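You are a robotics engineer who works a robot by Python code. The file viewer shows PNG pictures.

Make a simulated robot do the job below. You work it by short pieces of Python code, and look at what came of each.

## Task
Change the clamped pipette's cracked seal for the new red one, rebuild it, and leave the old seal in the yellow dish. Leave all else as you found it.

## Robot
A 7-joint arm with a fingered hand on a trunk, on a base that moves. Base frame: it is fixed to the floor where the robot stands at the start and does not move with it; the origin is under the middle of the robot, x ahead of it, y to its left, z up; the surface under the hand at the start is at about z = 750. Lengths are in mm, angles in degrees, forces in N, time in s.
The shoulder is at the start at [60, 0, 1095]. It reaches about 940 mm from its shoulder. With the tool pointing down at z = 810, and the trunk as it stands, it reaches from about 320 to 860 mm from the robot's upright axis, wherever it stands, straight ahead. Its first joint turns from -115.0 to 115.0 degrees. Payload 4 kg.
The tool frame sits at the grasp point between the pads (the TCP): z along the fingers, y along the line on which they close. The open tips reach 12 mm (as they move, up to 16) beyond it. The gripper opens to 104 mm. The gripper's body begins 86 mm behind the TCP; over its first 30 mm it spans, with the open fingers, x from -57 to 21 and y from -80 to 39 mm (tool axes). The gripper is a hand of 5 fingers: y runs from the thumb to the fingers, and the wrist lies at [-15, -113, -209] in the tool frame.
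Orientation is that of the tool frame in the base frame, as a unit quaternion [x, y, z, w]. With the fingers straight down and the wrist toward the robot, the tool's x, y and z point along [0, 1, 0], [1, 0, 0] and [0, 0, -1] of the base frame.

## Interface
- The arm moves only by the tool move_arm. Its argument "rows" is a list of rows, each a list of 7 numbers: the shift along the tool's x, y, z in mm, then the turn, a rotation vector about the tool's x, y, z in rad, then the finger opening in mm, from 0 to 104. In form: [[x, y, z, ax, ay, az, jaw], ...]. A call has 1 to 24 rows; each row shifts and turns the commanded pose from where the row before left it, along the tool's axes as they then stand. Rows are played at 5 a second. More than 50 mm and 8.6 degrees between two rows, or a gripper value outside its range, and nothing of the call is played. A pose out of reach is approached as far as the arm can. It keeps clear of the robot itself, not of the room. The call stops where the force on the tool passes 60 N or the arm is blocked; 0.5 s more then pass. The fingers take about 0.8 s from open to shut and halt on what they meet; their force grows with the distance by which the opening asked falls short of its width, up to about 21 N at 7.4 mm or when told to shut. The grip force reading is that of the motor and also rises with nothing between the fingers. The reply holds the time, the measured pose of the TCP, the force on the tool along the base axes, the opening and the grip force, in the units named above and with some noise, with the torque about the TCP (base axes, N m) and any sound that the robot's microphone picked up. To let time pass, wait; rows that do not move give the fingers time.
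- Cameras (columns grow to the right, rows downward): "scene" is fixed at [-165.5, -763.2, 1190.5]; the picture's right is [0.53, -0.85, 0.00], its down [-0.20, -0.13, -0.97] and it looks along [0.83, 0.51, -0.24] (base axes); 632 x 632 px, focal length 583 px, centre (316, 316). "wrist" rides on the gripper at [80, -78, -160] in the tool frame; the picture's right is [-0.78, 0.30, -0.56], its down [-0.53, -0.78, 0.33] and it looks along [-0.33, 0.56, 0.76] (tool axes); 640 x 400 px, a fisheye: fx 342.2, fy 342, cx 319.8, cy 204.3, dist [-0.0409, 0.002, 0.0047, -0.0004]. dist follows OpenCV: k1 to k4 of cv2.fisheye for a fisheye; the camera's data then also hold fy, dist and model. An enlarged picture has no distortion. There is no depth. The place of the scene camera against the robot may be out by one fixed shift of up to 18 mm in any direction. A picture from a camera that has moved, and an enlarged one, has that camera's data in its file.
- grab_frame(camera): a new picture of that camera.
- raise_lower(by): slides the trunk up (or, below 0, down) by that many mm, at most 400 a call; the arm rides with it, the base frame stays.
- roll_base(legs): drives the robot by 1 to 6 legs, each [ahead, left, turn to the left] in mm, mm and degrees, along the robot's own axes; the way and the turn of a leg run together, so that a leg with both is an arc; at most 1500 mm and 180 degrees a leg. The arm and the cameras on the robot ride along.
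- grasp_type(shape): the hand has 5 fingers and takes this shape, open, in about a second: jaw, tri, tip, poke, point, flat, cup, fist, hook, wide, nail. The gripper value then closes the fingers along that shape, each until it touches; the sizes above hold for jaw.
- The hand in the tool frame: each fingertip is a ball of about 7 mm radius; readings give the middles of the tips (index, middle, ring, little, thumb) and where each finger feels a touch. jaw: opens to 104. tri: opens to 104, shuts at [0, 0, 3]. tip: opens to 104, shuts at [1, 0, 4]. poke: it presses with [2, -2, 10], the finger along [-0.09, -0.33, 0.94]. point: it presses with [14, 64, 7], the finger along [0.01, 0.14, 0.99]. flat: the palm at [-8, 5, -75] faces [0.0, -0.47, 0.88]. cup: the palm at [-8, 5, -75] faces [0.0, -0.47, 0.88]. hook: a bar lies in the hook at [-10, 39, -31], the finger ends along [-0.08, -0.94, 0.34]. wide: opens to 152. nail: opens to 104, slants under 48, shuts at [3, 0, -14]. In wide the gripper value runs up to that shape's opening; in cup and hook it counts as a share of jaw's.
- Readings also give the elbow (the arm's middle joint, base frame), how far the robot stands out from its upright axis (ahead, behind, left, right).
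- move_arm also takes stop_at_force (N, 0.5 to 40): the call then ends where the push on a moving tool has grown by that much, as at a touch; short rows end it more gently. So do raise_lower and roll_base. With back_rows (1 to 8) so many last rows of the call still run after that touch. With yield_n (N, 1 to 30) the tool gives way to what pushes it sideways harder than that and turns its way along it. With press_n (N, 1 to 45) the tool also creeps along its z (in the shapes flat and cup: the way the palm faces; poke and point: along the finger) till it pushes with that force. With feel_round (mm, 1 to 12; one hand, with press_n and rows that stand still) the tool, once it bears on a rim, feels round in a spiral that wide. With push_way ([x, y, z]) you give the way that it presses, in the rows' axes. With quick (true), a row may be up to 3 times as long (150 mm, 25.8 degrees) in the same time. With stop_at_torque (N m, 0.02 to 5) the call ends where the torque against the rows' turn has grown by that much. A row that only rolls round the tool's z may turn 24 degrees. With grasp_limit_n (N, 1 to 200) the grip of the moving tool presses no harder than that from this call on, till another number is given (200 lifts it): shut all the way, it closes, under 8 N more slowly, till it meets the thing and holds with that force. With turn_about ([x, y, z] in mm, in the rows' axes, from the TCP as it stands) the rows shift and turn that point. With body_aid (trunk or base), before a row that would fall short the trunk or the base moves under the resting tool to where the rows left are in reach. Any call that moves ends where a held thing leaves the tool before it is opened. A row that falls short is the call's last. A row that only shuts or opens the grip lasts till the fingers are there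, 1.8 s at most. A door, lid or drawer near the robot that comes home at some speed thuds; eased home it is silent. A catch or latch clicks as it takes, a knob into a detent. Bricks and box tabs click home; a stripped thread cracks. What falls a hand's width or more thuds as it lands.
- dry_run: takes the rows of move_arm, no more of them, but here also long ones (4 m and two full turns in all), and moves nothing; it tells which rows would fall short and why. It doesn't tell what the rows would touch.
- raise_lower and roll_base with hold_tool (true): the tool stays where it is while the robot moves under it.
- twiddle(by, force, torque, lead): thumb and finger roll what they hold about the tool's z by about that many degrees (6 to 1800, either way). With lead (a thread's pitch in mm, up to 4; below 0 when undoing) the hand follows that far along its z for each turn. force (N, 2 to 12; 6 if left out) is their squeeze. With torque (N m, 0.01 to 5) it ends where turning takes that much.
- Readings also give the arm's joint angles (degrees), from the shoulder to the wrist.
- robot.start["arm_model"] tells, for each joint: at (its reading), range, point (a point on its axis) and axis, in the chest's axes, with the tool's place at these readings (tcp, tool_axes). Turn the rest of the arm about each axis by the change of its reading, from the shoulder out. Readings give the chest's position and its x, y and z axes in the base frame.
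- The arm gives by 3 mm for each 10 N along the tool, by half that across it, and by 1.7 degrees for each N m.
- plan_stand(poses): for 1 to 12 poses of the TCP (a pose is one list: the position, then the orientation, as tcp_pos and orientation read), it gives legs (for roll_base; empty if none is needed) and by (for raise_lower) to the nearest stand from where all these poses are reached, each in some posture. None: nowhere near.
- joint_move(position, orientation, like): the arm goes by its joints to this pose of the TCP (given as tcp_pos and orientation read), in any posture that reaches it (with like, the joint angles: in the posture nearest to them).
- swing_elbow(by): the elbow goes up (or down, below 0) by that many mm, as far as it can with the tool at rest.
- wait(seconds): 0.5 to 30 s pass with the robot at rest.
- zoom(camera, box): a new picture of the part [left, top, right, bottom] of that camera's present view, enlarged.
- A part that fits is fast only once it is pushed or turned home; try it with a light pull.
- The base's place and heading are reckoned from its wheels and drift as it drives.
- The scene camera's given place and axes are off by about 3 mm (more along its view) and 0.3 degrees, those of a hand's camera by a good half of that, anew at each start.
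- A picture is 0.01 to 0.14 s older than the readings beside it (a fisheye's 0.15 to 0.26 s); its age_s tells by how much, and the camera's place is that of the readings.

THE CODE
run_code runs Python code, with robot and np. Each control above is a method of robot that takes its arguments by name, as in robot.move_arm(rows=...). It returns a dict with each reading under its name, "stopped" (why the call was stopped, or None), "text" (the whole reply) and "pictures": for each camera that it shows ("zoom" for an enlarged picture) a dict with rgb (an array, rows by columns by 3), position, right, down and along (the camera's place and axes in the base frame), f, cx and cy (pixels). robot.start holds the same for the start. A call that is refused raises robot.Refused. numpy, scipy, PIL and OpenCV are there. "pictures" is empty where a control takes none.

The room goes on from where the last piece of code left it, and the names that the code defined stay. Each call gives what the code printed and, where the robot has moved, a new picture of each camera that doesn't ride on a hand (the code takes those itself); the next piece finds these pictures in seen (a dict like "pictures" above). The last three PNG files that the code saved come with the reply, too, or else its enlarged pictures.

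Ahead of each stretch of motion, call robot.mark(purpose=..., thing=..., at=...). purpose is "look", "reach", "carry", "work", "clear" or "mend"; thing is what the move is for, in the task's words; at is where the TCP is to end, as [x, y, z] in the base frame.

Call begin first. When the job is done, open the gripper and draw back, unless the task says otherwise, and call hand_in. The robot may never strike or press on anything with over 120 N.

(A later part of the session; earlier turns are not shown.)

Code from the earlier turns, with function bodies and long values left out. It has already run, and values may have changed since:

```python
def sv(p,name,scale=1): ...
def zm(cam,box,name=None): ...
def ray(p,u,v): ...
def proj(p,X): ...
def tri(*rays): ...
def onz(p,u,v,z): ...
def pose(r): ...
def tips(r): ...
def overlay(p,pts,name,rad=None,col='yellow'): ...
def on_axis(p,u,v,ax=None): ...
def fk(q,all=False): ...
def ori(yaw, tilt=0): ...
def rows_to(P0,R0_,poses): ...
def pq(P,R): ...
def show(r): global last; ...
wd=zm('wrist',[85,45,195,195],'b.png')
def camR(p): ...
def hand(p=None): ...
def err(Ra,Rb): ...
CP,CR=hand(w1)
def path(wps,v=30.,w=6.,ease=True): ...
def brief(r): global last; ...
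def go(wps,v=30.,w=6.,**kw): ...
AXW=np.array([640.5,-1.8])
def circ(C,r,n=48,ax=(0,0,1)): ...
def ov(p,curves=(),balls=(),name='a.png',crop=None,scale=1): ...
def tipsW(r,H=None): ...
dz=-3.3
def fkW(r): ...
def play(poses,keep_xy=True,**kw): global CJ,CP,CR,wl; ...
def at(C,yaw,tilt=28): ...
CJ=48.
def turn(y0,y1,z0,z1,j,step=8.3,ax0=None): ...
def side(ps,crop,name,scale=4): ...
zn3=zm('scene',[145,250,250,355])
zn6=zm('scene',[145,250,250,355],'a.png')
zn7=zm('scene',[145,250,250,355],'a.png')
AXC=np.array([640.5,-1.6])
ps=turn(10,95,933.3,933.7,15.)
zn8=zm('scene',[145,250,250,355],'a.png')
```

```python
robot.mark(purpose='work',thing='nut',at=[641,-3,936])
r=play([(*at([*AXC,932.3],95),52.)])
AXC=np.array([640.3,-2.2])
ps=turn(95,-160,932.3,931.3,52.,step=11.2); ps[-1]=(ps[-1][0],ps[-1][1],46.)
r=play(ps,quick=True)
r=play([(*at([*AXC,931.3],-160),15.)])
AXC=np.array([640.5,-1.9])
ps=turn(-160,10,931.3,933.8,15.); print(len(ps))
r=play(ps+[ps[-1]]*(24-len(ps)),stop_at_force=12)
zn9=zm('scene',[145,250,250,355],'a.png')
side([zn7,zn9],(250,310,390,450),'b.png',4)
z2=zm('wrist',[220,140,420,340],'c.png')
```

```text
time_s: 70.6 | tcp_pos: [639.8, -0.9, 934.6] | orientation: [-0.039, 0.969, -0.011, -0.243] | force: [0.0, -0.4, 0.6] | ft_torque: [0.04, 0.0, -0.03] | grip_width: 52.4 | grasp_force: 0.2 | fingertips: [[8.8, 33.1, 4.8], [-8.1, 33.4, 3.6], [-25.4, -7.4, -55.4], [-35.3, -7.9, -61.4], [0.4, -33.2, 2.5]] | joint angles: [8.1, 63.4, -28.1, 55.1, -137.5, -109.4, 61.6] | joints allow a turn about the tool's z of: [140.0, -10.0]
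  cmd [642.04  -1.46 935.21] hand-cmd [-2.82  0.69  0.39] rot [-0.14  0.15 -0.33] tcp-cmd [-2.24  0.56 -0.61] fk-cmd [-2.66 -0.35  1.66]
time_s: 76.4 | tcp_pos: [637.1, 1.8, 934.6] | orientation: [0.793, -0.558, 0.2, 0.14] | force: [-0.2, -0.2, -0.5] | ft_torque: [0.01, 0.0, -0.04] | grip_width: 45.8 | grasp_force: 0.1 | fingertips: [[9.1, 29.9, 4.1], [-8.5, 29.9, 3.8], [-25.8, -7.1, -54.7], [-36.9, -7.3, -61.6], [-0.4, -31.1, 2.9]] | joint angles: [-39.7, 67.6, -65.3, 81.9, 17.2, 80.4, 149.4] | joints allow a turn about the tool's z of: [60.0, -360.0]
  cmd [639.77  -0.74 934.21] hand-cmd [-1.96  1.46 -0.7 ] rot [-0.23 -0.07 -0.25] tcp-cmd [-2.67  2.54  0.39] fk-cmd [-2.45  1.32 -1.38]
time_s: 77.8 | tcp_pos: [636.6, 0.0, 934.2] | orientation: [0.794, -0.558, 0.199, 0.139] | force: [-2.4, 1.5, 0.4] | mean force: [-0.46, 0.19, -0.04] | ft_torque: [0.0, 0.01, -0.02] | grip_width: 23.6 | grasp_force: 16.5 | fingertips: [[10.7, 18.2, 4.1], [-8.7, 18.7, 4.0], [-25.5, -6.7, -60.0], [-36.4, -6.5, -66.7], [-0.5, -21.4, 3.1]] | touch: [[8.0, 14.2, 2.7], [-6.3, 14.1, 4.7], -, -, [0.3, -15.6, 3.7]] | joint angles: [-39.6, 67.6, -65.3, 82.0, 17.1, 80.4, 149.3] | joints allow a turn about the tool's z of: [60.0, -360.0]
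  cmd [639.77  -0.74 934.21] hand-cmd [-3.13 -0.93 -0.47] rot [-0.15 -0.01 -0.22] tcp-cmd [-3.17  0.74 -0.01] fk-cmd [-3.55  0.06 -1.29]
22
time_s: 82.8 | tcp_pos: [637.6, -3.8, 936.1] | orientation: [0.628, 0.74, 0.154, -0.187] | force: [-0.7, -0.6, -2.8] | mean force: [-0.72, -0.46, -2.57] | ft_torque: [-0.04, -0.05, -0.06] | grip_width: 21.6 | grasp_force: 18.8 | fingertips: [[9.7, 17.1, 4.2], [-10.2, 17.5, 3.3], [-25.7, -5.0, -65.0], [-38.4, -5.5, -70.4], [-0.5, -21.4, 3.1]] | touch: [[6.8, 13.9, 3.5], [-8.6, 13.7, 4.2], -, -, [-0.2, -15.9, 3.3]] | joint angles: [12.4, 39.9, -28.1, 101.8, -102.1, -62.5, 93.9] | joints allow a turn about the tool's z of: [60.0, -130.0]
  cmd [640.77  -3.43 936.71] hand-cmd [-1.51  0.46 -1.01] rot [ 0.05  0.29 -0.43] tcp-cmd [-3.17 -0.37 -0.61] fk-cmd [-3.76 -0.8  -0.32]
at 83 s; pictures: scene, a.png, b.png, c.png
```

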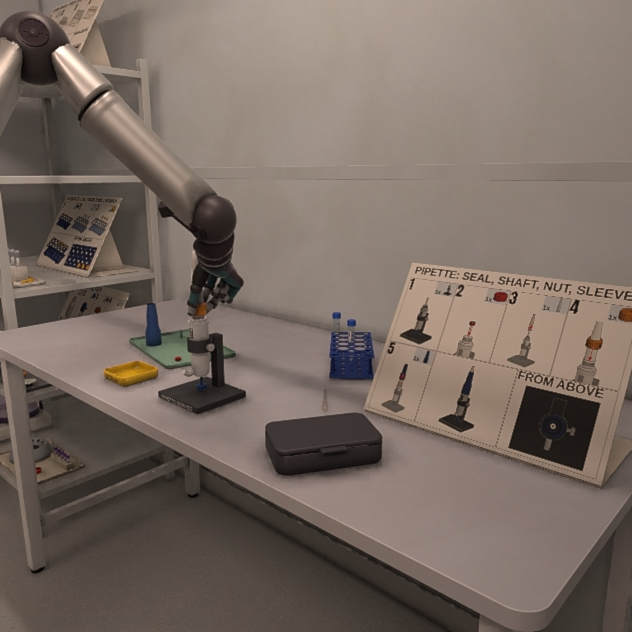

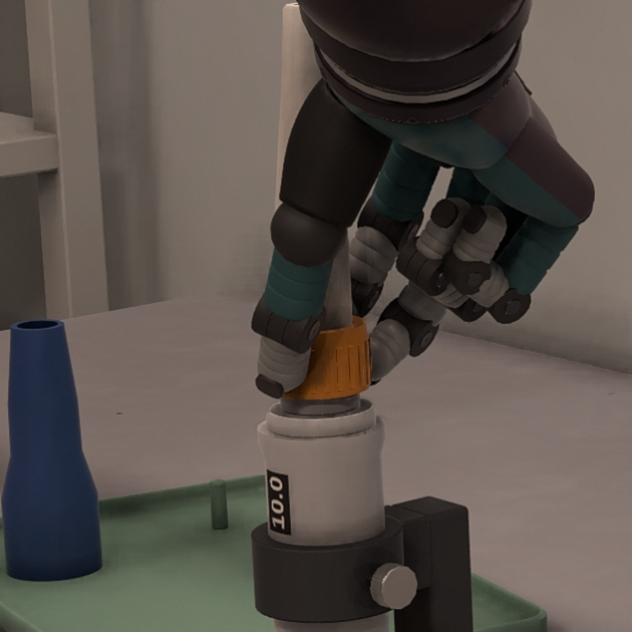

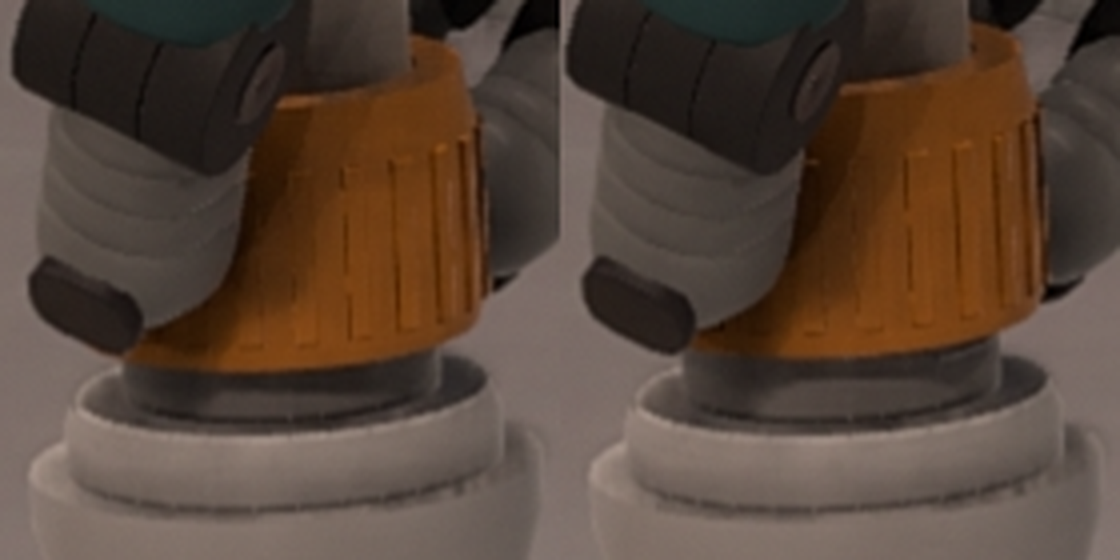

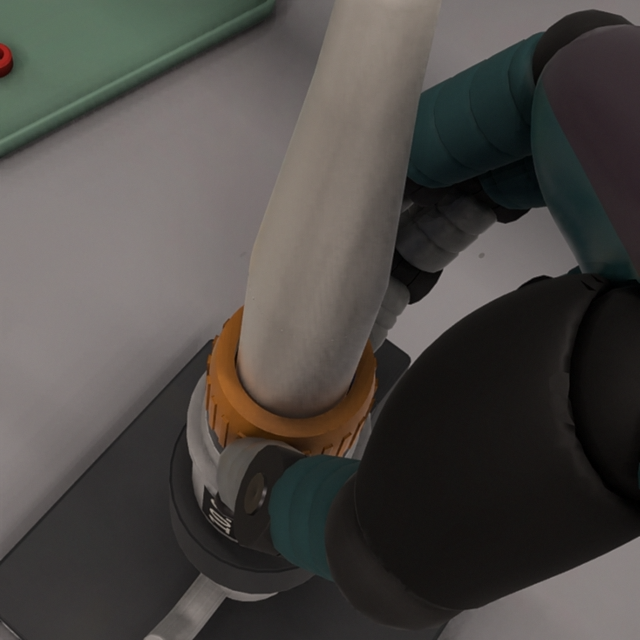

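```python
AXC=np.array([640.7,-1.7])
ps=turn(10,95,933.8,934.4,15.)
r=play(ps+[ps[-1]]*2,stop_at_force=12)
zn10=zm('scene',[145,250,250,355],'a.png')
side([zn8,zn10],(250,300,390,440),'b.png',4)
```

```text
time_s: 85.8 | tcp_pos: [639.5, -0.4, 936.4] | orientation: [-0.04, 0.969, -0.011, -0.242] | force: [-1.9, -1.7, -0.2] | mean force: [-2.97, -0.14, 0.17] | ft_torque: [0.04, -0.07, -0.02] | grip_width: 22.6 | grasp_force: 20.9 | fingertips: [[8.5, 18.8, 3.5], [-8.0, 18.0, 3.1], [-25.7, -5.0, -65.0], [-38.4, -5.5, -70.4], [-0.5, -21.4, 3.1]] | touch: [[6.9, 15.1, 2.9], [-5.8, 15.8, 5.0], -, -, [-0.3, -15.3, 2.3]] | joint angles: [10.5, 62.4, -22.6, 55.0, -141.3, -108.1, 63.4] | joints allow a turn about the tool's z of: [140.0, -10.0]
  cmd [642.24  -1.56 937.31] hand-cmd [-2.07  1.23 -0.83] rot [ 0.    0.07 -0.26] tcp-cmd [-2.74  1.16 -0.91] fk-cmd [-3.58 -0.93  0.19]
at 86 s; pictures: scene, a.png, b.png
```

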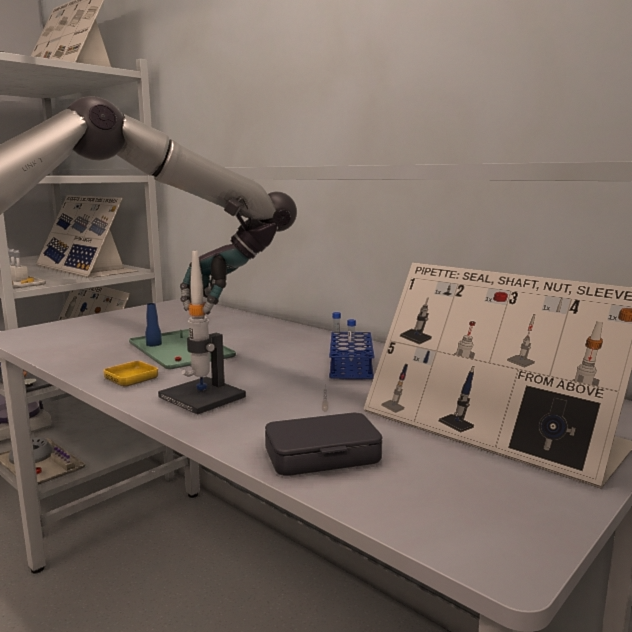

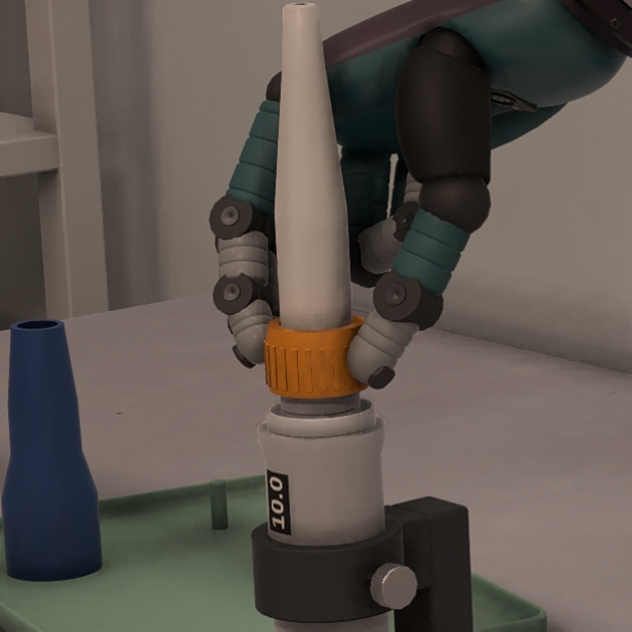

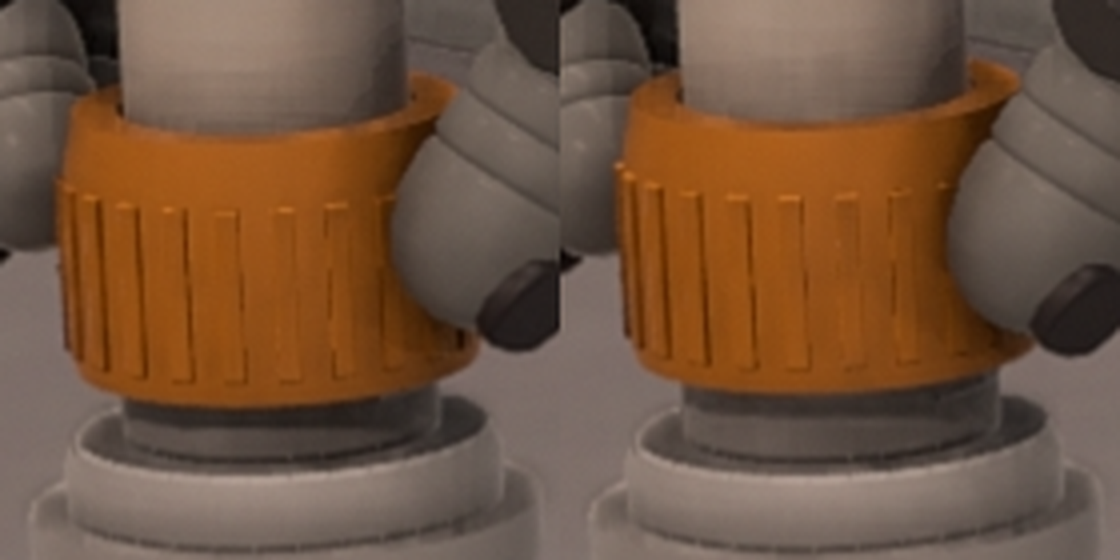

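```python
AXC=np.array([640.3,-1.7])
ps=[(*at([*AXC,z_],95),15.) for z_ in (935.3,936.1,936.9,936.9,936.9)]
r=play(ps,stop_at_force=7)
zn11=zm('scene',[145,250,250,355],'a.png')
side([zn10,zn11],(250,300,390,440),'b.png',4)
```

```text
time_s: 87.2 | tcp_pos: [639.4, -2.4, 936.7] | orientation: [-0.039, 0.97, -0.011, -0.241] | force: [-3.0, 0.4, -6.6] | mean force: [-2.7, 0.86, -5.96] | ft_torque: [0.0, -0.05, -0.03] | grip_width: 22.2 | grasp_force: 20.4 | fingertips: [[8.5, 18.8, 3.5], [-8.2, 18.5, 4.4], [-25.7, -5.0, -65.0], [-38.4, -5.5, -70.4], [0.1, -19.7, 2.8]] | touch: [[7.4, 15.6, 2.4], [-7.0, 14.8, 4.9], -, -, [0.2, -16.0, 1.4]] | joint angles: [10.5, 62.3, -22.6, 55.1, -141.3, -108.1, 63.4] | joints allow a turn about the tool's z of: [140.0, -10.0]
  cmd [641.84  -1.56 939.81] hand-cmd [-2.31 -0.09 -2.65] rot [-0.02  0.08 -0.41] tcp-cmd [-2.44 -0.84 -3.11] fk-cmd [-3.15 -0.63 -1.96]
at 87 s; pictures: scene, a.png, b.png
```

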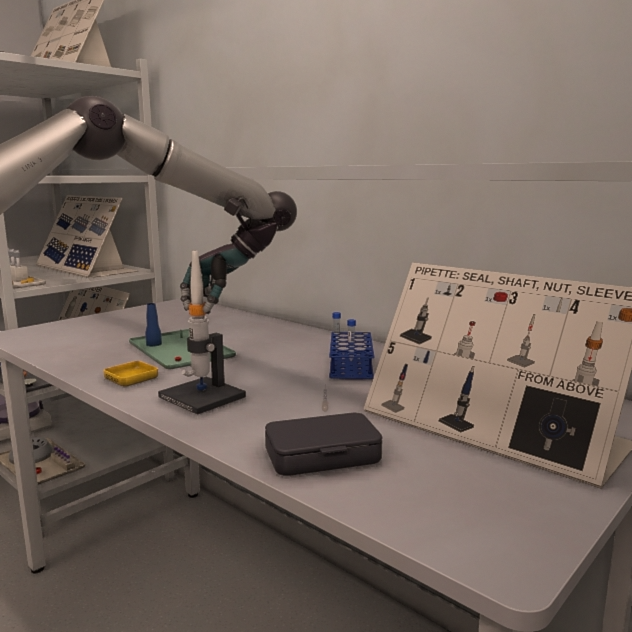

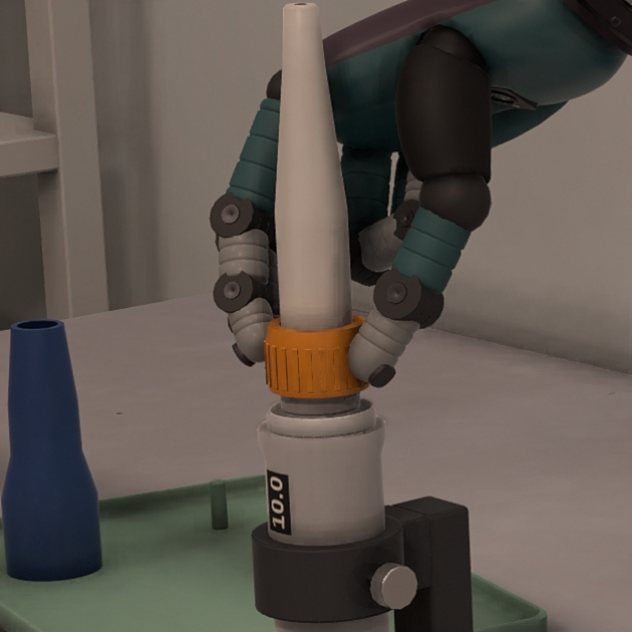

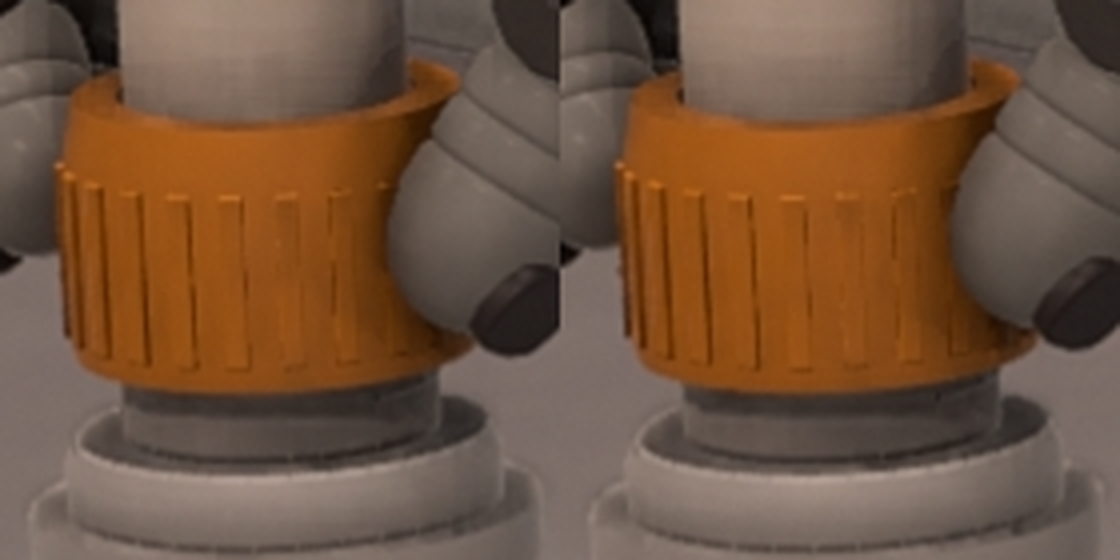

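```python
robot.mark(purpose='work',thing='nut',at=[641,-3,939])
r=play([(*at([*AXC,934.5],95),52.)])
AXC=np.array([640.3,-2.2])
ps=turn(95,-160,934.5,932.6,52.,step=11.2); ps[-1]=(ps[-1][0],ps[-1][1],46.)
r=play(ps,quick=True)
r=play([(*at([*AXC,932.6],-160),15.)])
AXC=np.array([640.4,-1.9])
ps=turn(-160,5,932.6,936.4,15.); print(len(ps))
r=play(ps+[ps[-1]]*(24-len(ps)),stop_at_force=12)
zn12=zm('scene',[145,250,250,355],'a.png')
side([zn9,zn12],(250,300,390,440),'b.png',4)
z2=zm('wrist',[220,140,420,340],'c.png')
```

```text
time_s: 88.8 | tcp_pos: [638.7, -1.4, 936.2] | orientation: [-0.039, 0.969, -0.01, -0.242] | force: [0.2, 0.0, 0.2] | ft_torque: [0.04, 0.02, -0.01] | grip_width: 52.4 | grasp_force: 0.1 | fingertips: [[8.9, 33.1, 3.5], [-8.1, 33.5, 3.8], [-25.8, -7.1, -56.1], [-37.3, -7.6, -61.6], [-0.8, -35.8, 3.1]] | joint angles: [10.4, 62.4, -22.6, 55.0, -141.2, -108.1, 63.5] | joints allow a turn about the tool's z of: [140.0, -10.0]
  cmd [641.84  -1.56 937.41] hand-cmd [-2.48  0.22 -0.91] rot [-0.14  0.11 -0.36] tcp-cmd [-3.14  0.16 -1.21] fk-cmd [-2.61  0.36  0.14]
time_s: 94.2 | tcp_pos: [636.5, 2.0, 935.8] | orientation: [0.794, -0.558, 0.196, 0.142] | force: [0.4, 0.4, -1.2] | ft_torque: [-0.01, -0.01, 0.02] | grip_width: 41.9 | grasp_force: 0.0 | fingertips: [[7.9, 29.0, 4.1], [-9.3, 29.1, 4.8], [-25.8, -7.1, -56.1], [-35.4, -8.1, -61.4], [0.1, -28.3, 2.7]] | joint angles: [-41.0, 70.6, -69.4, 81.7, 21.2, 82.1, 146.3] | joints allow a turn about the tool's z of: [60.0, -360.0]
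  cmd [639.77  -0.74 935.51] hand-cmd [-2.82  3.33 -1.05] rot [-0.06  0.29 -0.36] tcp-cmd [-3.27  2.74  0.29] fk-cmd [-4.62  2.92 -0.99]
time_s: 96.0 | tcp_pos: [636.9, 1.7, 935.4] | orientation: [0.794, -0.559, 0.195, 0.14] | force: [-1.3, 2.0, -0.1] | mean force: [-0.43, 0.07, 0.25] | ft_torque: [0.01, 0.02, -0.03] | grip_width: 22.7 | grasp_force: 21.1 | fingertips: [[8.4, 20.1, 4.2], [-9.0, 19.2, 4.1], [-25.2, -6.0, -63.8], [-35.4, -5.4, -69.1], [0.4, -19.2, 3.3]] | touch: [[8.5, 14.6, 3.8], [-7.6, 15.1, 5.5], -, -, [1.1, -14.5, 3.2]] | joint angles: [-40.8, 70.5, -69.3, 81.6, 21.2, 82.0, 146.1] | joints allow a turn about the tool's z of: [60.0, -360.0]
  cmd [639.77  -0.74 935.51] hand-cmd [-3.23  1.72 -1.52] rot [-0.01  0.33 -0.32] tcp-cmd [-2.87  2.44 -0.11] fk-cmd [-3.77  2.47 -1.08]
21
time_s: 100.9 | tcp_pos: [636.6, -4.3, 940.7] | orientation: [0.66, 0.712, 0.163, -0.176] | force: [0.5, -1.8, 1.0] | mean force: [-0.43, -1.86, 1.2] | ft_torque: [-0.03, 0.02, -0.01] | grip_width: 23.4 | grasp_force: 21.3 | fingertips: [[7.9, 19.3, 3.8], [-9.6, 18.1, 2.9], [-24.8, -3.9, -66.3], [-37.3, -4.5, -71.0], [0.4, -19.2, 3.3]] | touch: [[6.8, 14.4, 3.2], [-8.4, 12.9, 4.5], -, -, [-0.2, -14.9, 2.4]] | joint angles: [17.8, 36.0, -20.2, 104.8, -103.2, -54.8, 96.1] | joints allow a turn about the tool's z of: [50.0, -310.0]
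  cmd [640.54  -3.44 939.31] hand-cmd [-0.82  0.61  0.49] rot [-0.15  0.1  -0.61] tcp-cmd [-3.94 -0.86  1.39] fk-cmd [-3.64 -0.32  1.13]
at 101 s; pictures: scene, a.png, b.png, c.png
```

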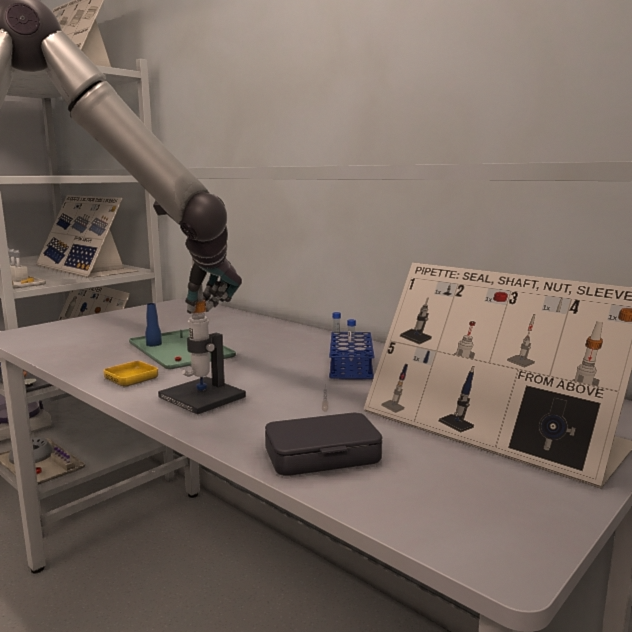

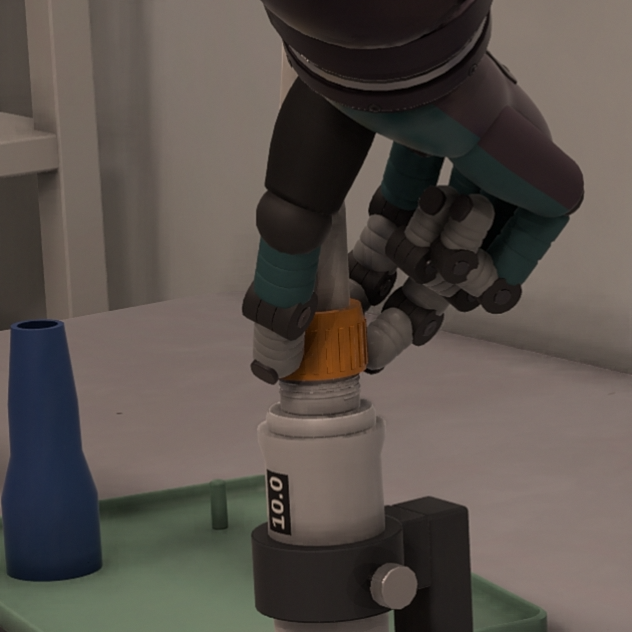

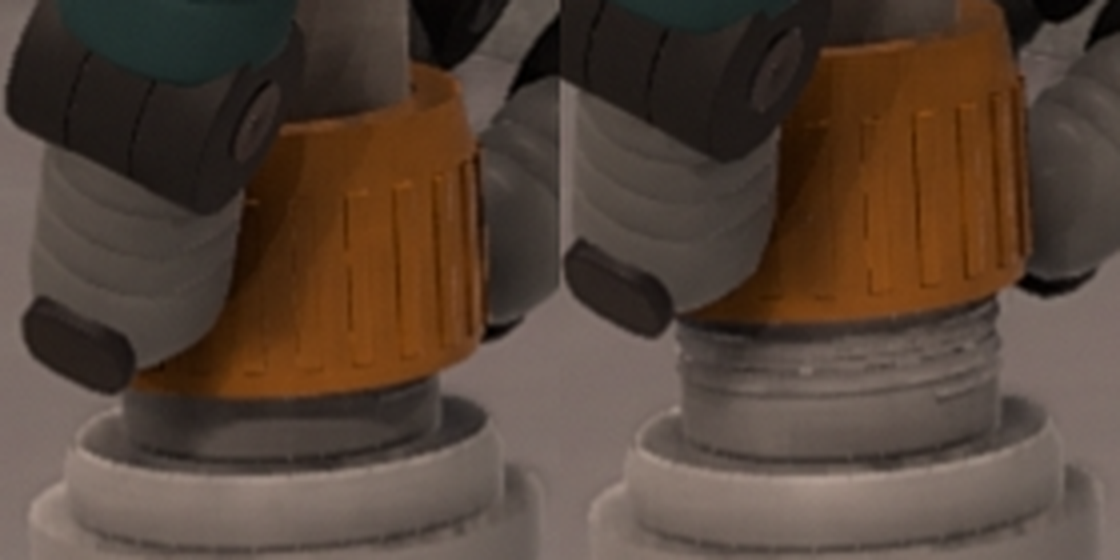

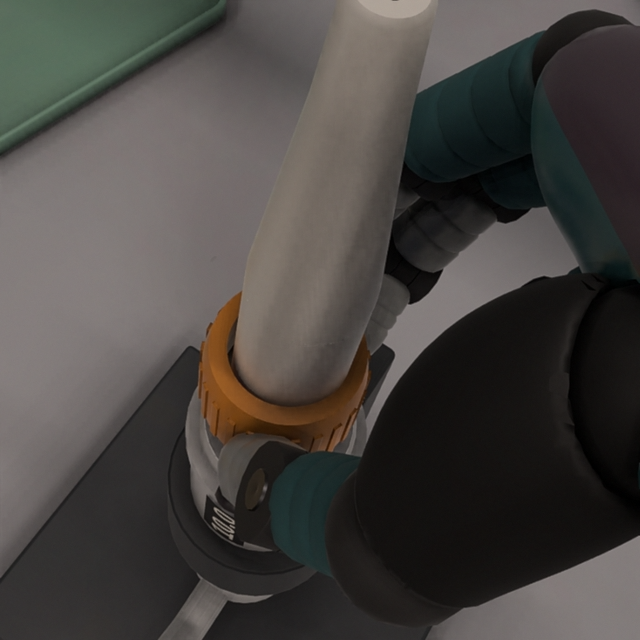

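```python
robot.mark(purpose='carry',thing='nut',at=[906,271,770])
AXN=np.array([641.1,-3.0])
r=go([(*at([*AXN,939],5),15.),(*at([*AXN,962],5),15.)],v=5,stop_at_force=6)
zn13=zm('scene',[145,240,250,345],'a.png')
z2=zm('wrist',[220,140,420,340],'c.png')
```

```text
time_s: 103.3 | tcp_pos: [637.6, -5.0, 965.2] | orientation: [0.66, 0.712, 0.163, -0.176] | force: [-2.8, 0.0, -0.1] | ft_torque: [0.01, -0.01, 0.01] | grip_width: 23.0 | grasp_force: 20.8 | fingertips: [[7.9, 19.3, 3.8], [-9.6, 17.8, 3.0], [-24.8, -3.9, -66.3], [-37.3, -4.5, -71.0], [-0.7, -19.9, 3.3]] | touch: [[7.6, 15.1, 2.7], [-8.0, 13.4, 3.5], -, -, [0.4, -14.9, 3.2]] | joint angles: [16.8, 33.1, -21.5, 104.1, -106.1, -56.1, 100.3] | joints allow a turn about the tool's z of: [50.0, -140.0]
  cmd [641.24  -4.54 964.91] hand-cmd [-2.48  0.19  1.64] rot [-0.16 -0.01 -0.59] tcp-cmd [-3.64 -0.46  0.29] fk-cmd [-3.32  0.55  0.93]
at 103 s; pictures: scene, a.png, c.png
```

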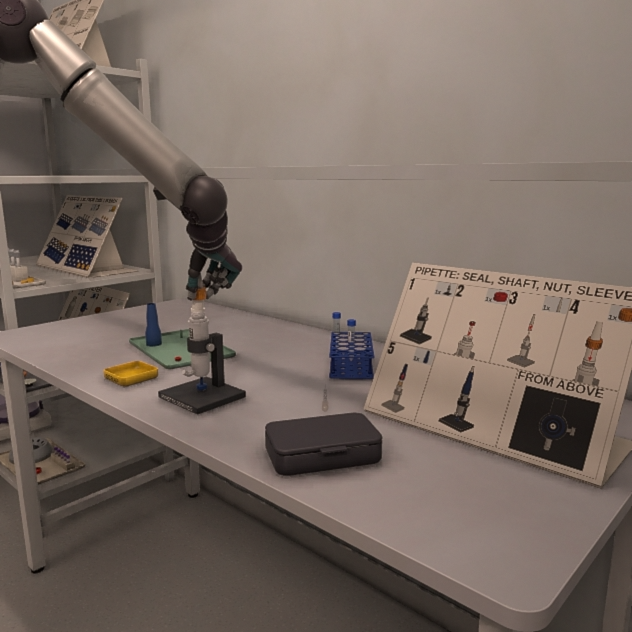

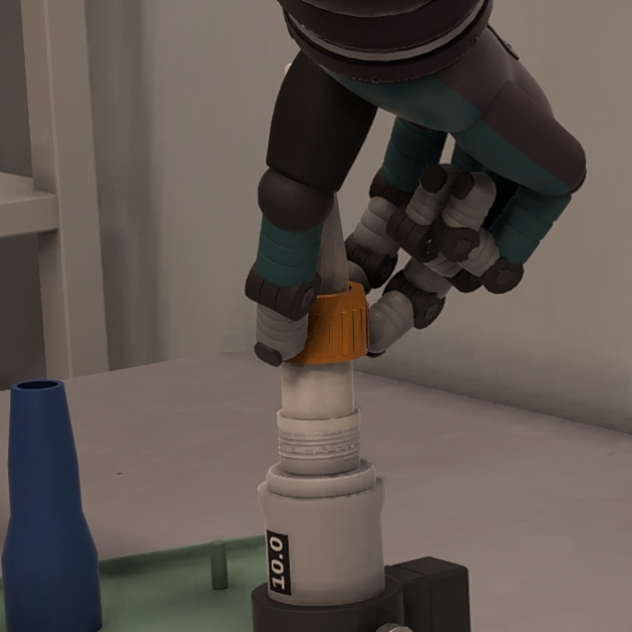

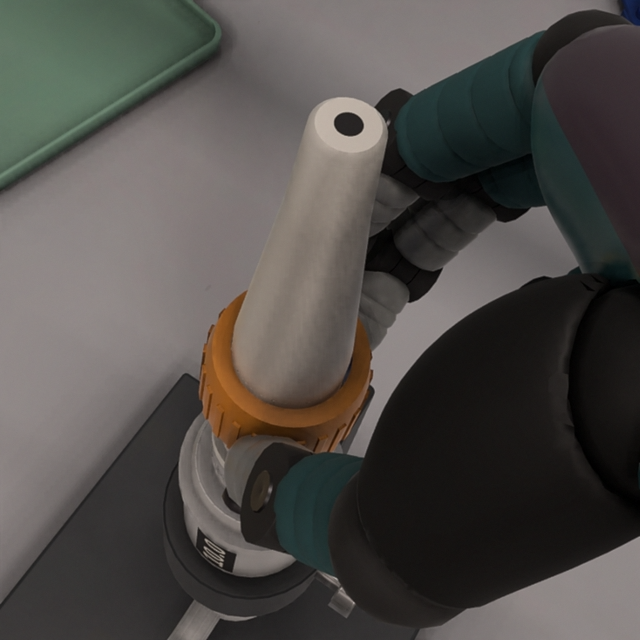

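```python
AXN=np.array([640.5,-2.9]); NT=np.array([830.,280.])
wps=[(*at([*AXN,985],5),15.),(*at([*AXN,1030],5),15.),(*at([*AXN,1066],5),15.),(*at([658,25,1082],6),15.),(*at([750,165,1010],10),15.),(*at([820,268,860],12),15.),(*at([*NT,810],12),15.),(*at([*NT,778],12),15.)]
ps=path(wps,v=31); print(len(ps)); ps[0]=(*at([*AXN,966],5),15.)
r=play(ps)
z=zm('scene',[125,290,230,395],'a.png')
zs1=zm('scene',[145,240,250,345],'b.png')
z2=zm('wrist',[170,90,430,350],'c.png')
```

```text
22
time_s: 108.1 | tcp_pos: [829.3, 280.0, 779.9] | orientation: [0.614, 0.752, 0.15, -0.189] | force: [-0.6, 0.8, 0.2] | ft_torque: [-0.02, 0.0, 0.01] | grip_width: 22.6 | grasp_force: 20.8 | fingertips: [[7.9, 20.1, 3.7], [-8.8, 18.3, 4.3], [-24.8, -3.9, -66.3], [-37.3, -4.5, -71.0], [1.2, -20.6, 3.1]] | touch: [[7.6, 15.5, 3.1], [-8.2, 14.5, 4.8], -, -, [0.9, -15.1, 2.9]] | joint angles: [-6.2, 69.7, -5.1, 68.1, -95.0, -30.4, 110.8] | joints allow a turn about the tool's z of: [30.0, -70.0]
  cmd [830.32 278.48 780.91] hand-cmd [-0.25  0.96 -0.81] rot [-0.03  0.2  -0.35] tcp-cmd [-1.02  1.52 -1.01] fk-cmd [-0.47  0.73 -2.51]
at 108 s; pictures: scene, a.png, b.png, c.png
```

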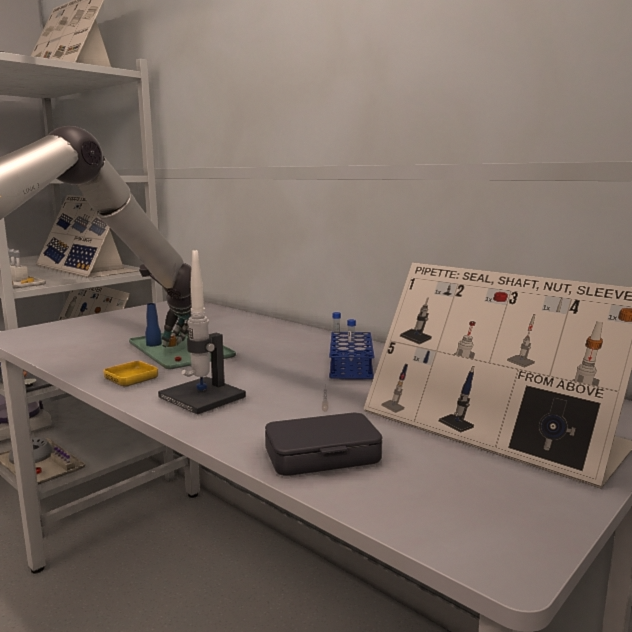

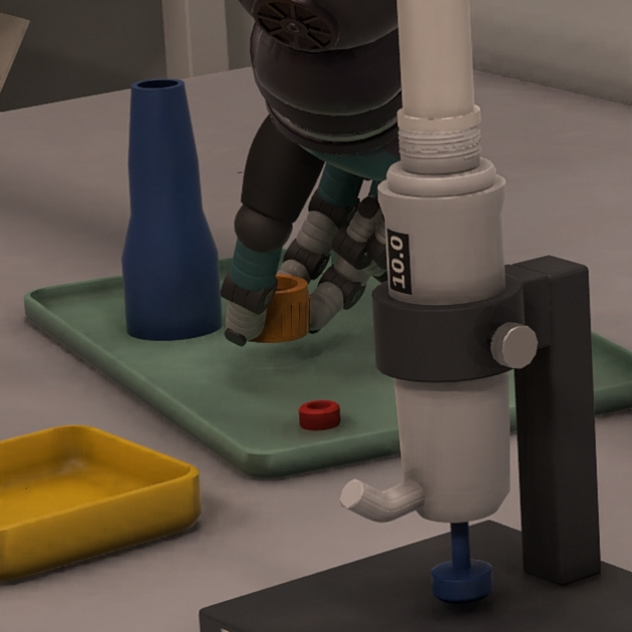

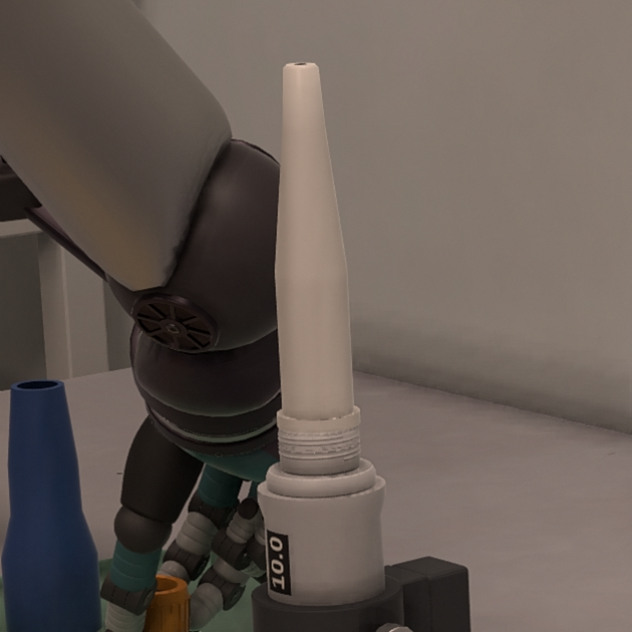

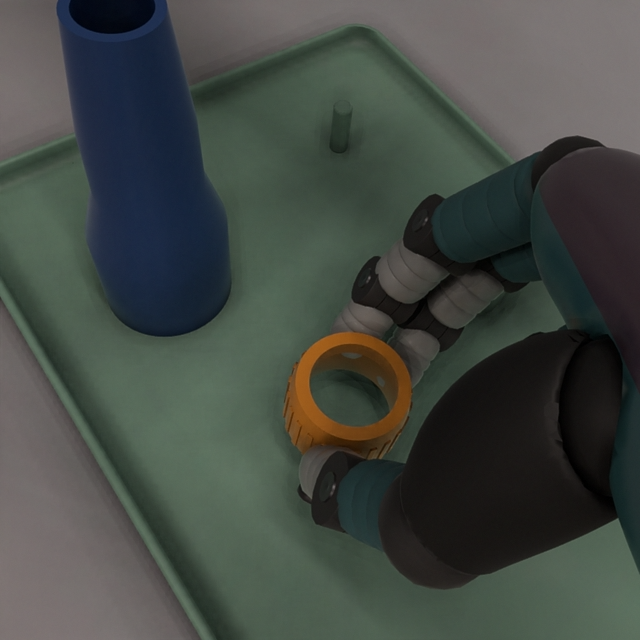

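```python
wpeg=zm('wrist',[270,115,350,195]); 
r=play([(CP-[0,0,k],CR,15.) for k in (4,7.5,9.5,11,12.5,14,15.5,17,18.5)],stop_at_force=2.5)
z=zm('scene',[135,300,220,385],'a.png')
sv(wpeg,'b.png')
z2=zm('wrist',[170,90,430,350],'c.png')
```

```text
time_s: 109.8 | tcp_pos: [829.0, 279.3, 769.7] | orientation: [0.614, 0.751, 0.151, -0.189] | force: [0.1, -0.8, 1.3] | ft_torque: [0.01, -0.02, 0.03] | grip_width: 22.4 | grasp_force: 21.0 | fingertips: [[8.8, 18.8, 4.2], [-8.8, 18.3, 4.3], [-24.8, -3.9, -66.3], [-37.3, -4.5, -71.0], [-0.6, -20.2, 2.0]] | touch: [[8.0, 14.9, 2.6], [-7.4, 14.0, 6.1], -, -, [1.0, -15.1, 2.3]] | joint angles: [-5.4, 70.7, -3.7, 67.5, -95.1, -29.5, 109.7] | joints allow a turn about the tool's z of: [30.0, -70.0] | stopped in row 6: the force on the tool changed by as much as was asked; the commanded pose now lies on the row's line, as far along as the tool got
  STOPPED: stopped in row 6: the force on the tool changed by as much as was asked; the commanded pose now lies on the row's line, as far along as the tool got  hand [830.21 280.79 770.24] fk [828.52 278.87 771.29] rot vs last row [ 0.1   0.13 -0.4 ]
at 110 s; pictures: scene, a.png, b.png, c.png
```

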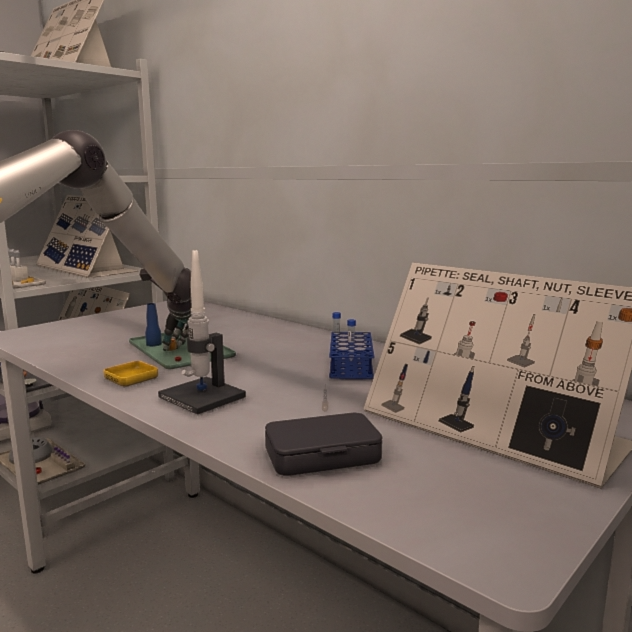

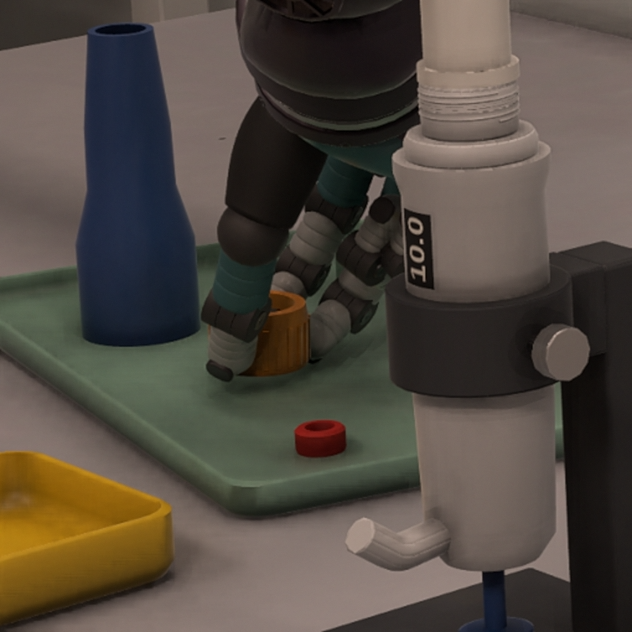

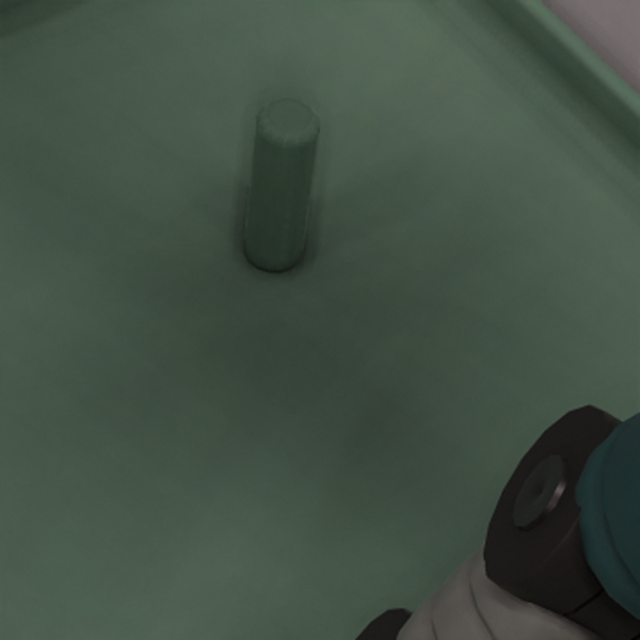

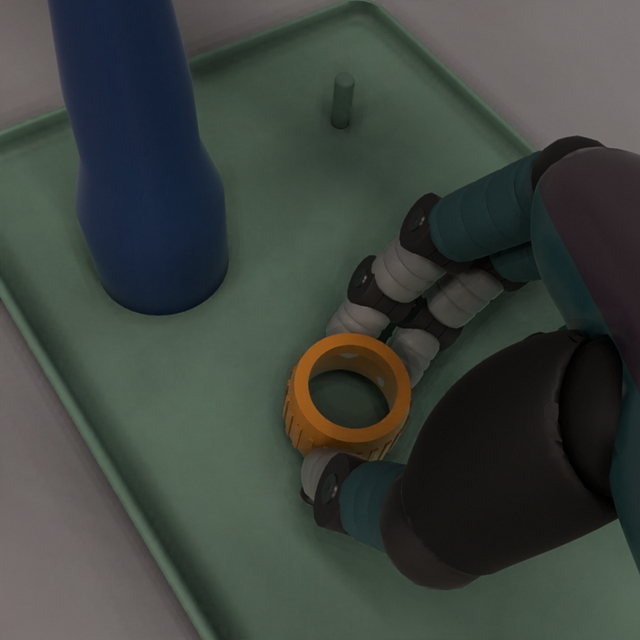

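```python
def play(poses,keep_xy=True,**kw):
    global CP,CR,CJ,wl
    for i in range(0,len(poses),24):
        ch=poses[i:i+24]
        r=robot.move_arm(rows=rows_to(CP,CR,ch),**kw); brief(r)
        wl=robot.grab_frame(camera='wrist')['pictures']['wrist']; hp,hr=hand(wl)
        if r['stopped'] or 'press_n' in kw or 'yield_n' in kw:
            print('  STOPPED:',r['stopped'],' hand',hp,'fk',fkW(r),'rot vs last row',err(hr,ch[-1][1]))
            zz=np.mean([hp[2]+.2,r['tcp_pos'][2]+.3,fkW(r)[2]-.2])-0.3*r['force'][2]
            if keep_xy: CP=np.array([ch[-1][0][0],ch[-1][0][1],zz]); CR=ch[-1][1]
            else: CP,CR=np.array([hp[0]+2,hp[1]-.5,zz]),hr
            CJ=ch[-1][2]
            if r['stopped']: return r
        else: CP,CR,CJ=np.array(ch[-1][0],float),ch[-1][1],ch[-1][2]
    print('  cmd',CP,'hand-cmd',hp-CP,'rot',err(hr,CR),'tcp-cmd',np.array(r['tcp_pos'])-CP,'fk-cmd',fkW(r)-CP)
    return r
CP[2]=770.1; P_nut=CP.copy()
print('peg base',onz(wpeg,275,243,755.5),'top',onz(wpeg,288,122,776.5), tri(ray(wpeg,288,122),ray(wd,251,128)))
for l,r_ in [((277,414),(360,411)),((278,430),(360,427)),((279,462),(360,459))]: print(on_axis(zs1,*l),on_axis(zs1,*r_))
robot.mark(purpose='clear',thing='nut',at=[830,278,815])
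ps=[(CP+[0,0,0.5],CR,46.)]; 
r=play(ps)
zt=zm('scene',[135,300,220,385],'a.png'); wnut=zm('wrist',[230,170,350,290],'c.png')
robot.mark(purpose='reach',thing='shaft',at=[640,-2,1075])
wps=[(CP+[0,0,45],ori(12,27),50),([770,195,980],ori(8,16),52),([680,55,1088],ori(2,4),52),([640.3,-2.1,1075],ori(0,0),48)]
ps=path(wps,v=36); print(len(ps))
r=play(ps)
z2=zm('wrist',[190,160,370,340])
ov(z2,[circ([*AXW,z_+dz],r_) for z_,r_ in ((1048,5.4),(985,11),(915.3,19.9))],[(t,7) for t in tipsW(last)],'b.png',scale=1.5)
```

```text
peg base [929.18 341.73 755.5 ] top [927.19 341.03 776.5 ] (array([958.23, 355.61, 743.32]), [array([0.06, 0.18, 0.14]), array([-0.06, -0.18, -0.14])])
[-13.32 939.2 ] [ 12.39 938.95]
[-13.28 934.02] [ 12.16 933.76]
[-13.49 923.63] [ 11.69 923.33]
time_s: 111.3 | tcp_pos: [829.0, 279.4, 769.9] | orientation: [0.614, 0.751, 0.151, -0.189] | force: [0.7, 0.5, 0.5] | ft_torque: [-0.01, -0.02, -0.02] | grip_width: 47.1 | grasp_force: 0.1 | fingertips: [[8.9, 30.0, 3.6], [-9.1, 31.5, 3.9], [-24.2, -7.1, -55.5], [-36.7, -7.7, -63.0], [-0.4, -30.6, 3.3]] | joint angles: [-5.4, 70.7, -3.7, 67.5, -95.1, -29.5, 109.8] | joints allow a turn about the tool's z of: [30.0, -70.0]
  cmd [830.32 278.48 770.6 ] hand-cmd [-0.16  2.43 -0.18] rot [ 0.11  0.14 -0.4 ] tcp-cmd [-1.32  0.92 -0.7 ] fk-cmd [-1.66  0.4   0.58]
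17
time_s: 115.3 | tcp_pos: [640.0, 0.5, 1075.7] | orientation: [0.71, 0.705, 0.001, -0.003] | force: [0.2, 0.6, -1.3] | ft_torque: [-0.03, 0.01, 0.03] | grip_width: 48.5 | grasp_force: 0.2 | fingertips: [[7.9, 30.8, 4.4], [-9.1, 31.5, 3.9], [-25.3, -6.3, -55.8], [-36.0, -7.3, -62.3], [0.1, -31.5, 3.3]] | joint angles: [-18.2, 12.4, -43.6, 106.8, -140.3, -34.9, 131.2] | joints allow a turn about the tool's z of: [20.0, -140.0]
  cmd [ 640.3   -2.1 1075. ] hand-cmd [-0.07  1.99  0.49] rot [ 0.27  0.17 -0.35] tcp-cmd [-0.3  2.6  0.7] fk-cmd [-1.48  1.59  1.05]
at 115 s; pictures: scene, a.png, c.png, b.png
```

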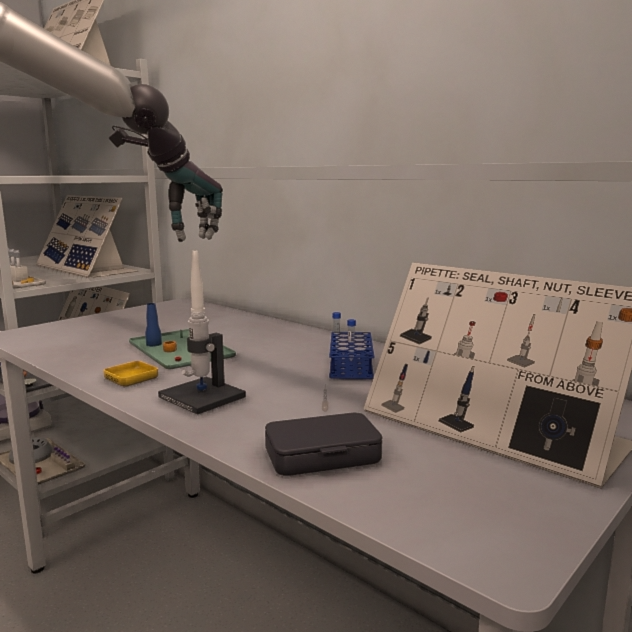

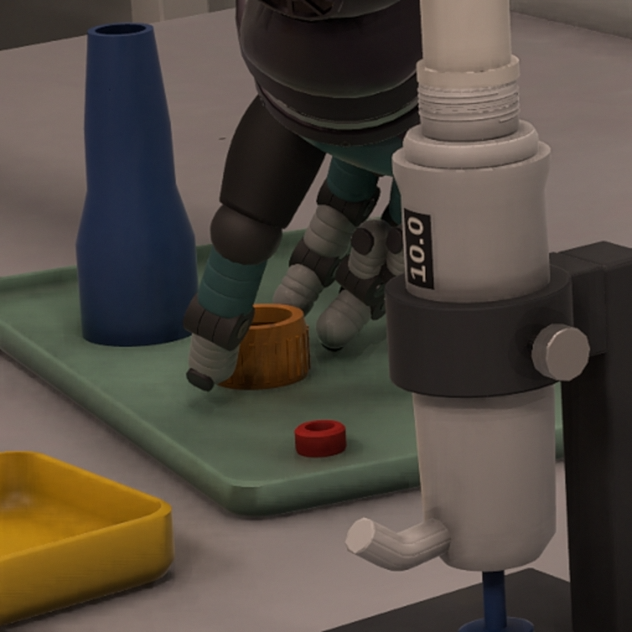

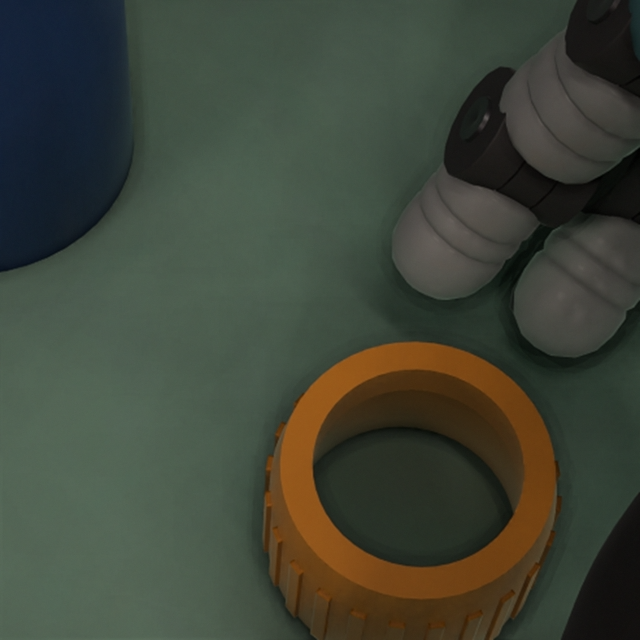

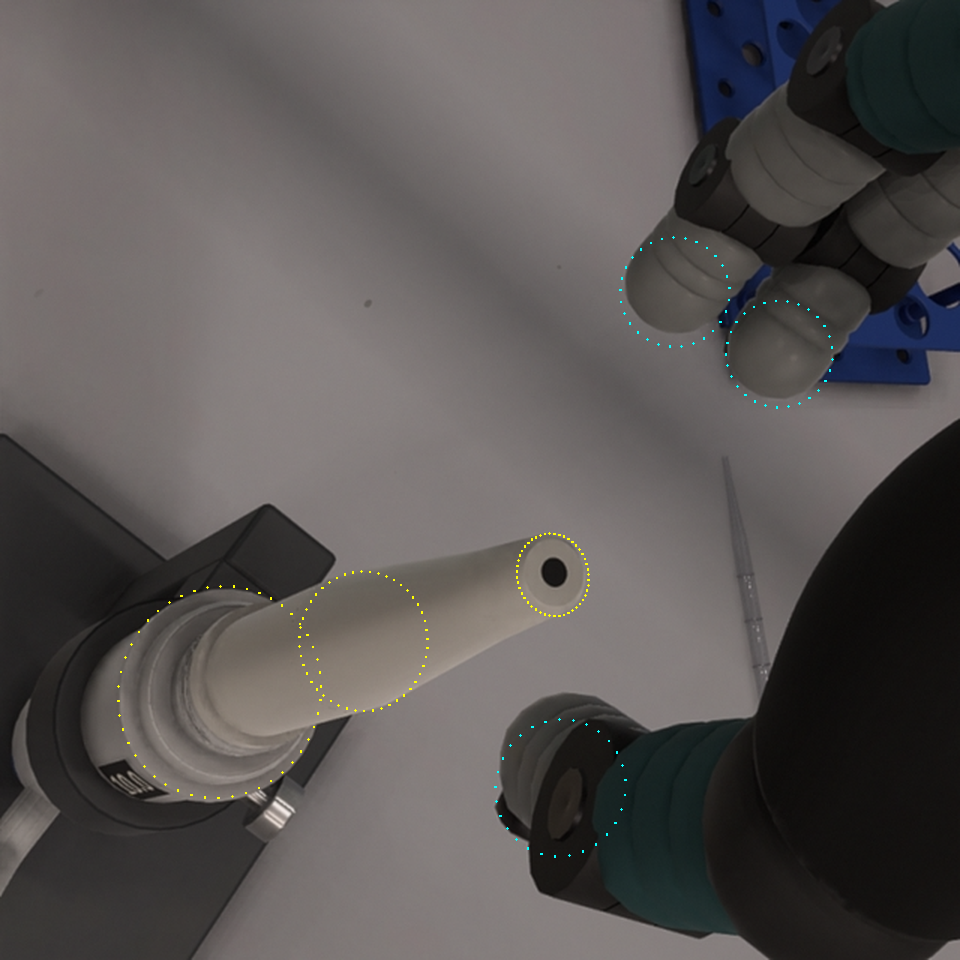

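```python
robot.mark(purpose='reach',thing='shaft',at=[639,-3,982])
r=go([([639.4,-3.2,1040],ori(0),44),([639.4,-3.2,981.5],ori(0),36)],v=26)
z=zm('scene',[145,240,250,345],'a.png')
z2=zm('wrist',[220,150,400,350])
ov(z2,[circ([*AXW,z_+dz],r_) for z_,r_ in ((1048,5.4),(985,11),(939,12.8),(915.3,19.9))],[(t,7) for t in tipsW(last)],'b.png',scale=1.5)
print(hand()[0])
```

```text
time_s: 117.0 | tcp_pos: [637.3, -1.2, 984.0] | orientation: [0.71, 0.705, 0.001, -0.003] | force: [-0.2, 0.6, -0.7] | ft_torque: [-0.01, 0.0, -0.01] | grip_width: 36.3 | grasp_force: 0.1 | fingertips: [[8.2, 24.9, 3.8], [-8.4, 25.0, 3.2], [-25.3, -6.3, -55.8], [-37.0, -8.0, -60.7], [-0.6, -25.9, 2.9]] | joint angles: [-5.4, 20.9, -30.4, 113.6, -116.3, -24.8, 106.5] | joints allow a turn about the tool's z of: [40.0, -320.0]
  cmd [639.4  -3.2 981.5] hand-cmd [0.19 0.9  0.66] rot [ 0.26  0.13 -0.39] tcp-cmd [-2.1  2.   2.5] fk-cmd [-1.4   1.13  1.35]
[639.59  -2.3  982.16]
at 117 s; pictures: scene, a.png, b.png
```

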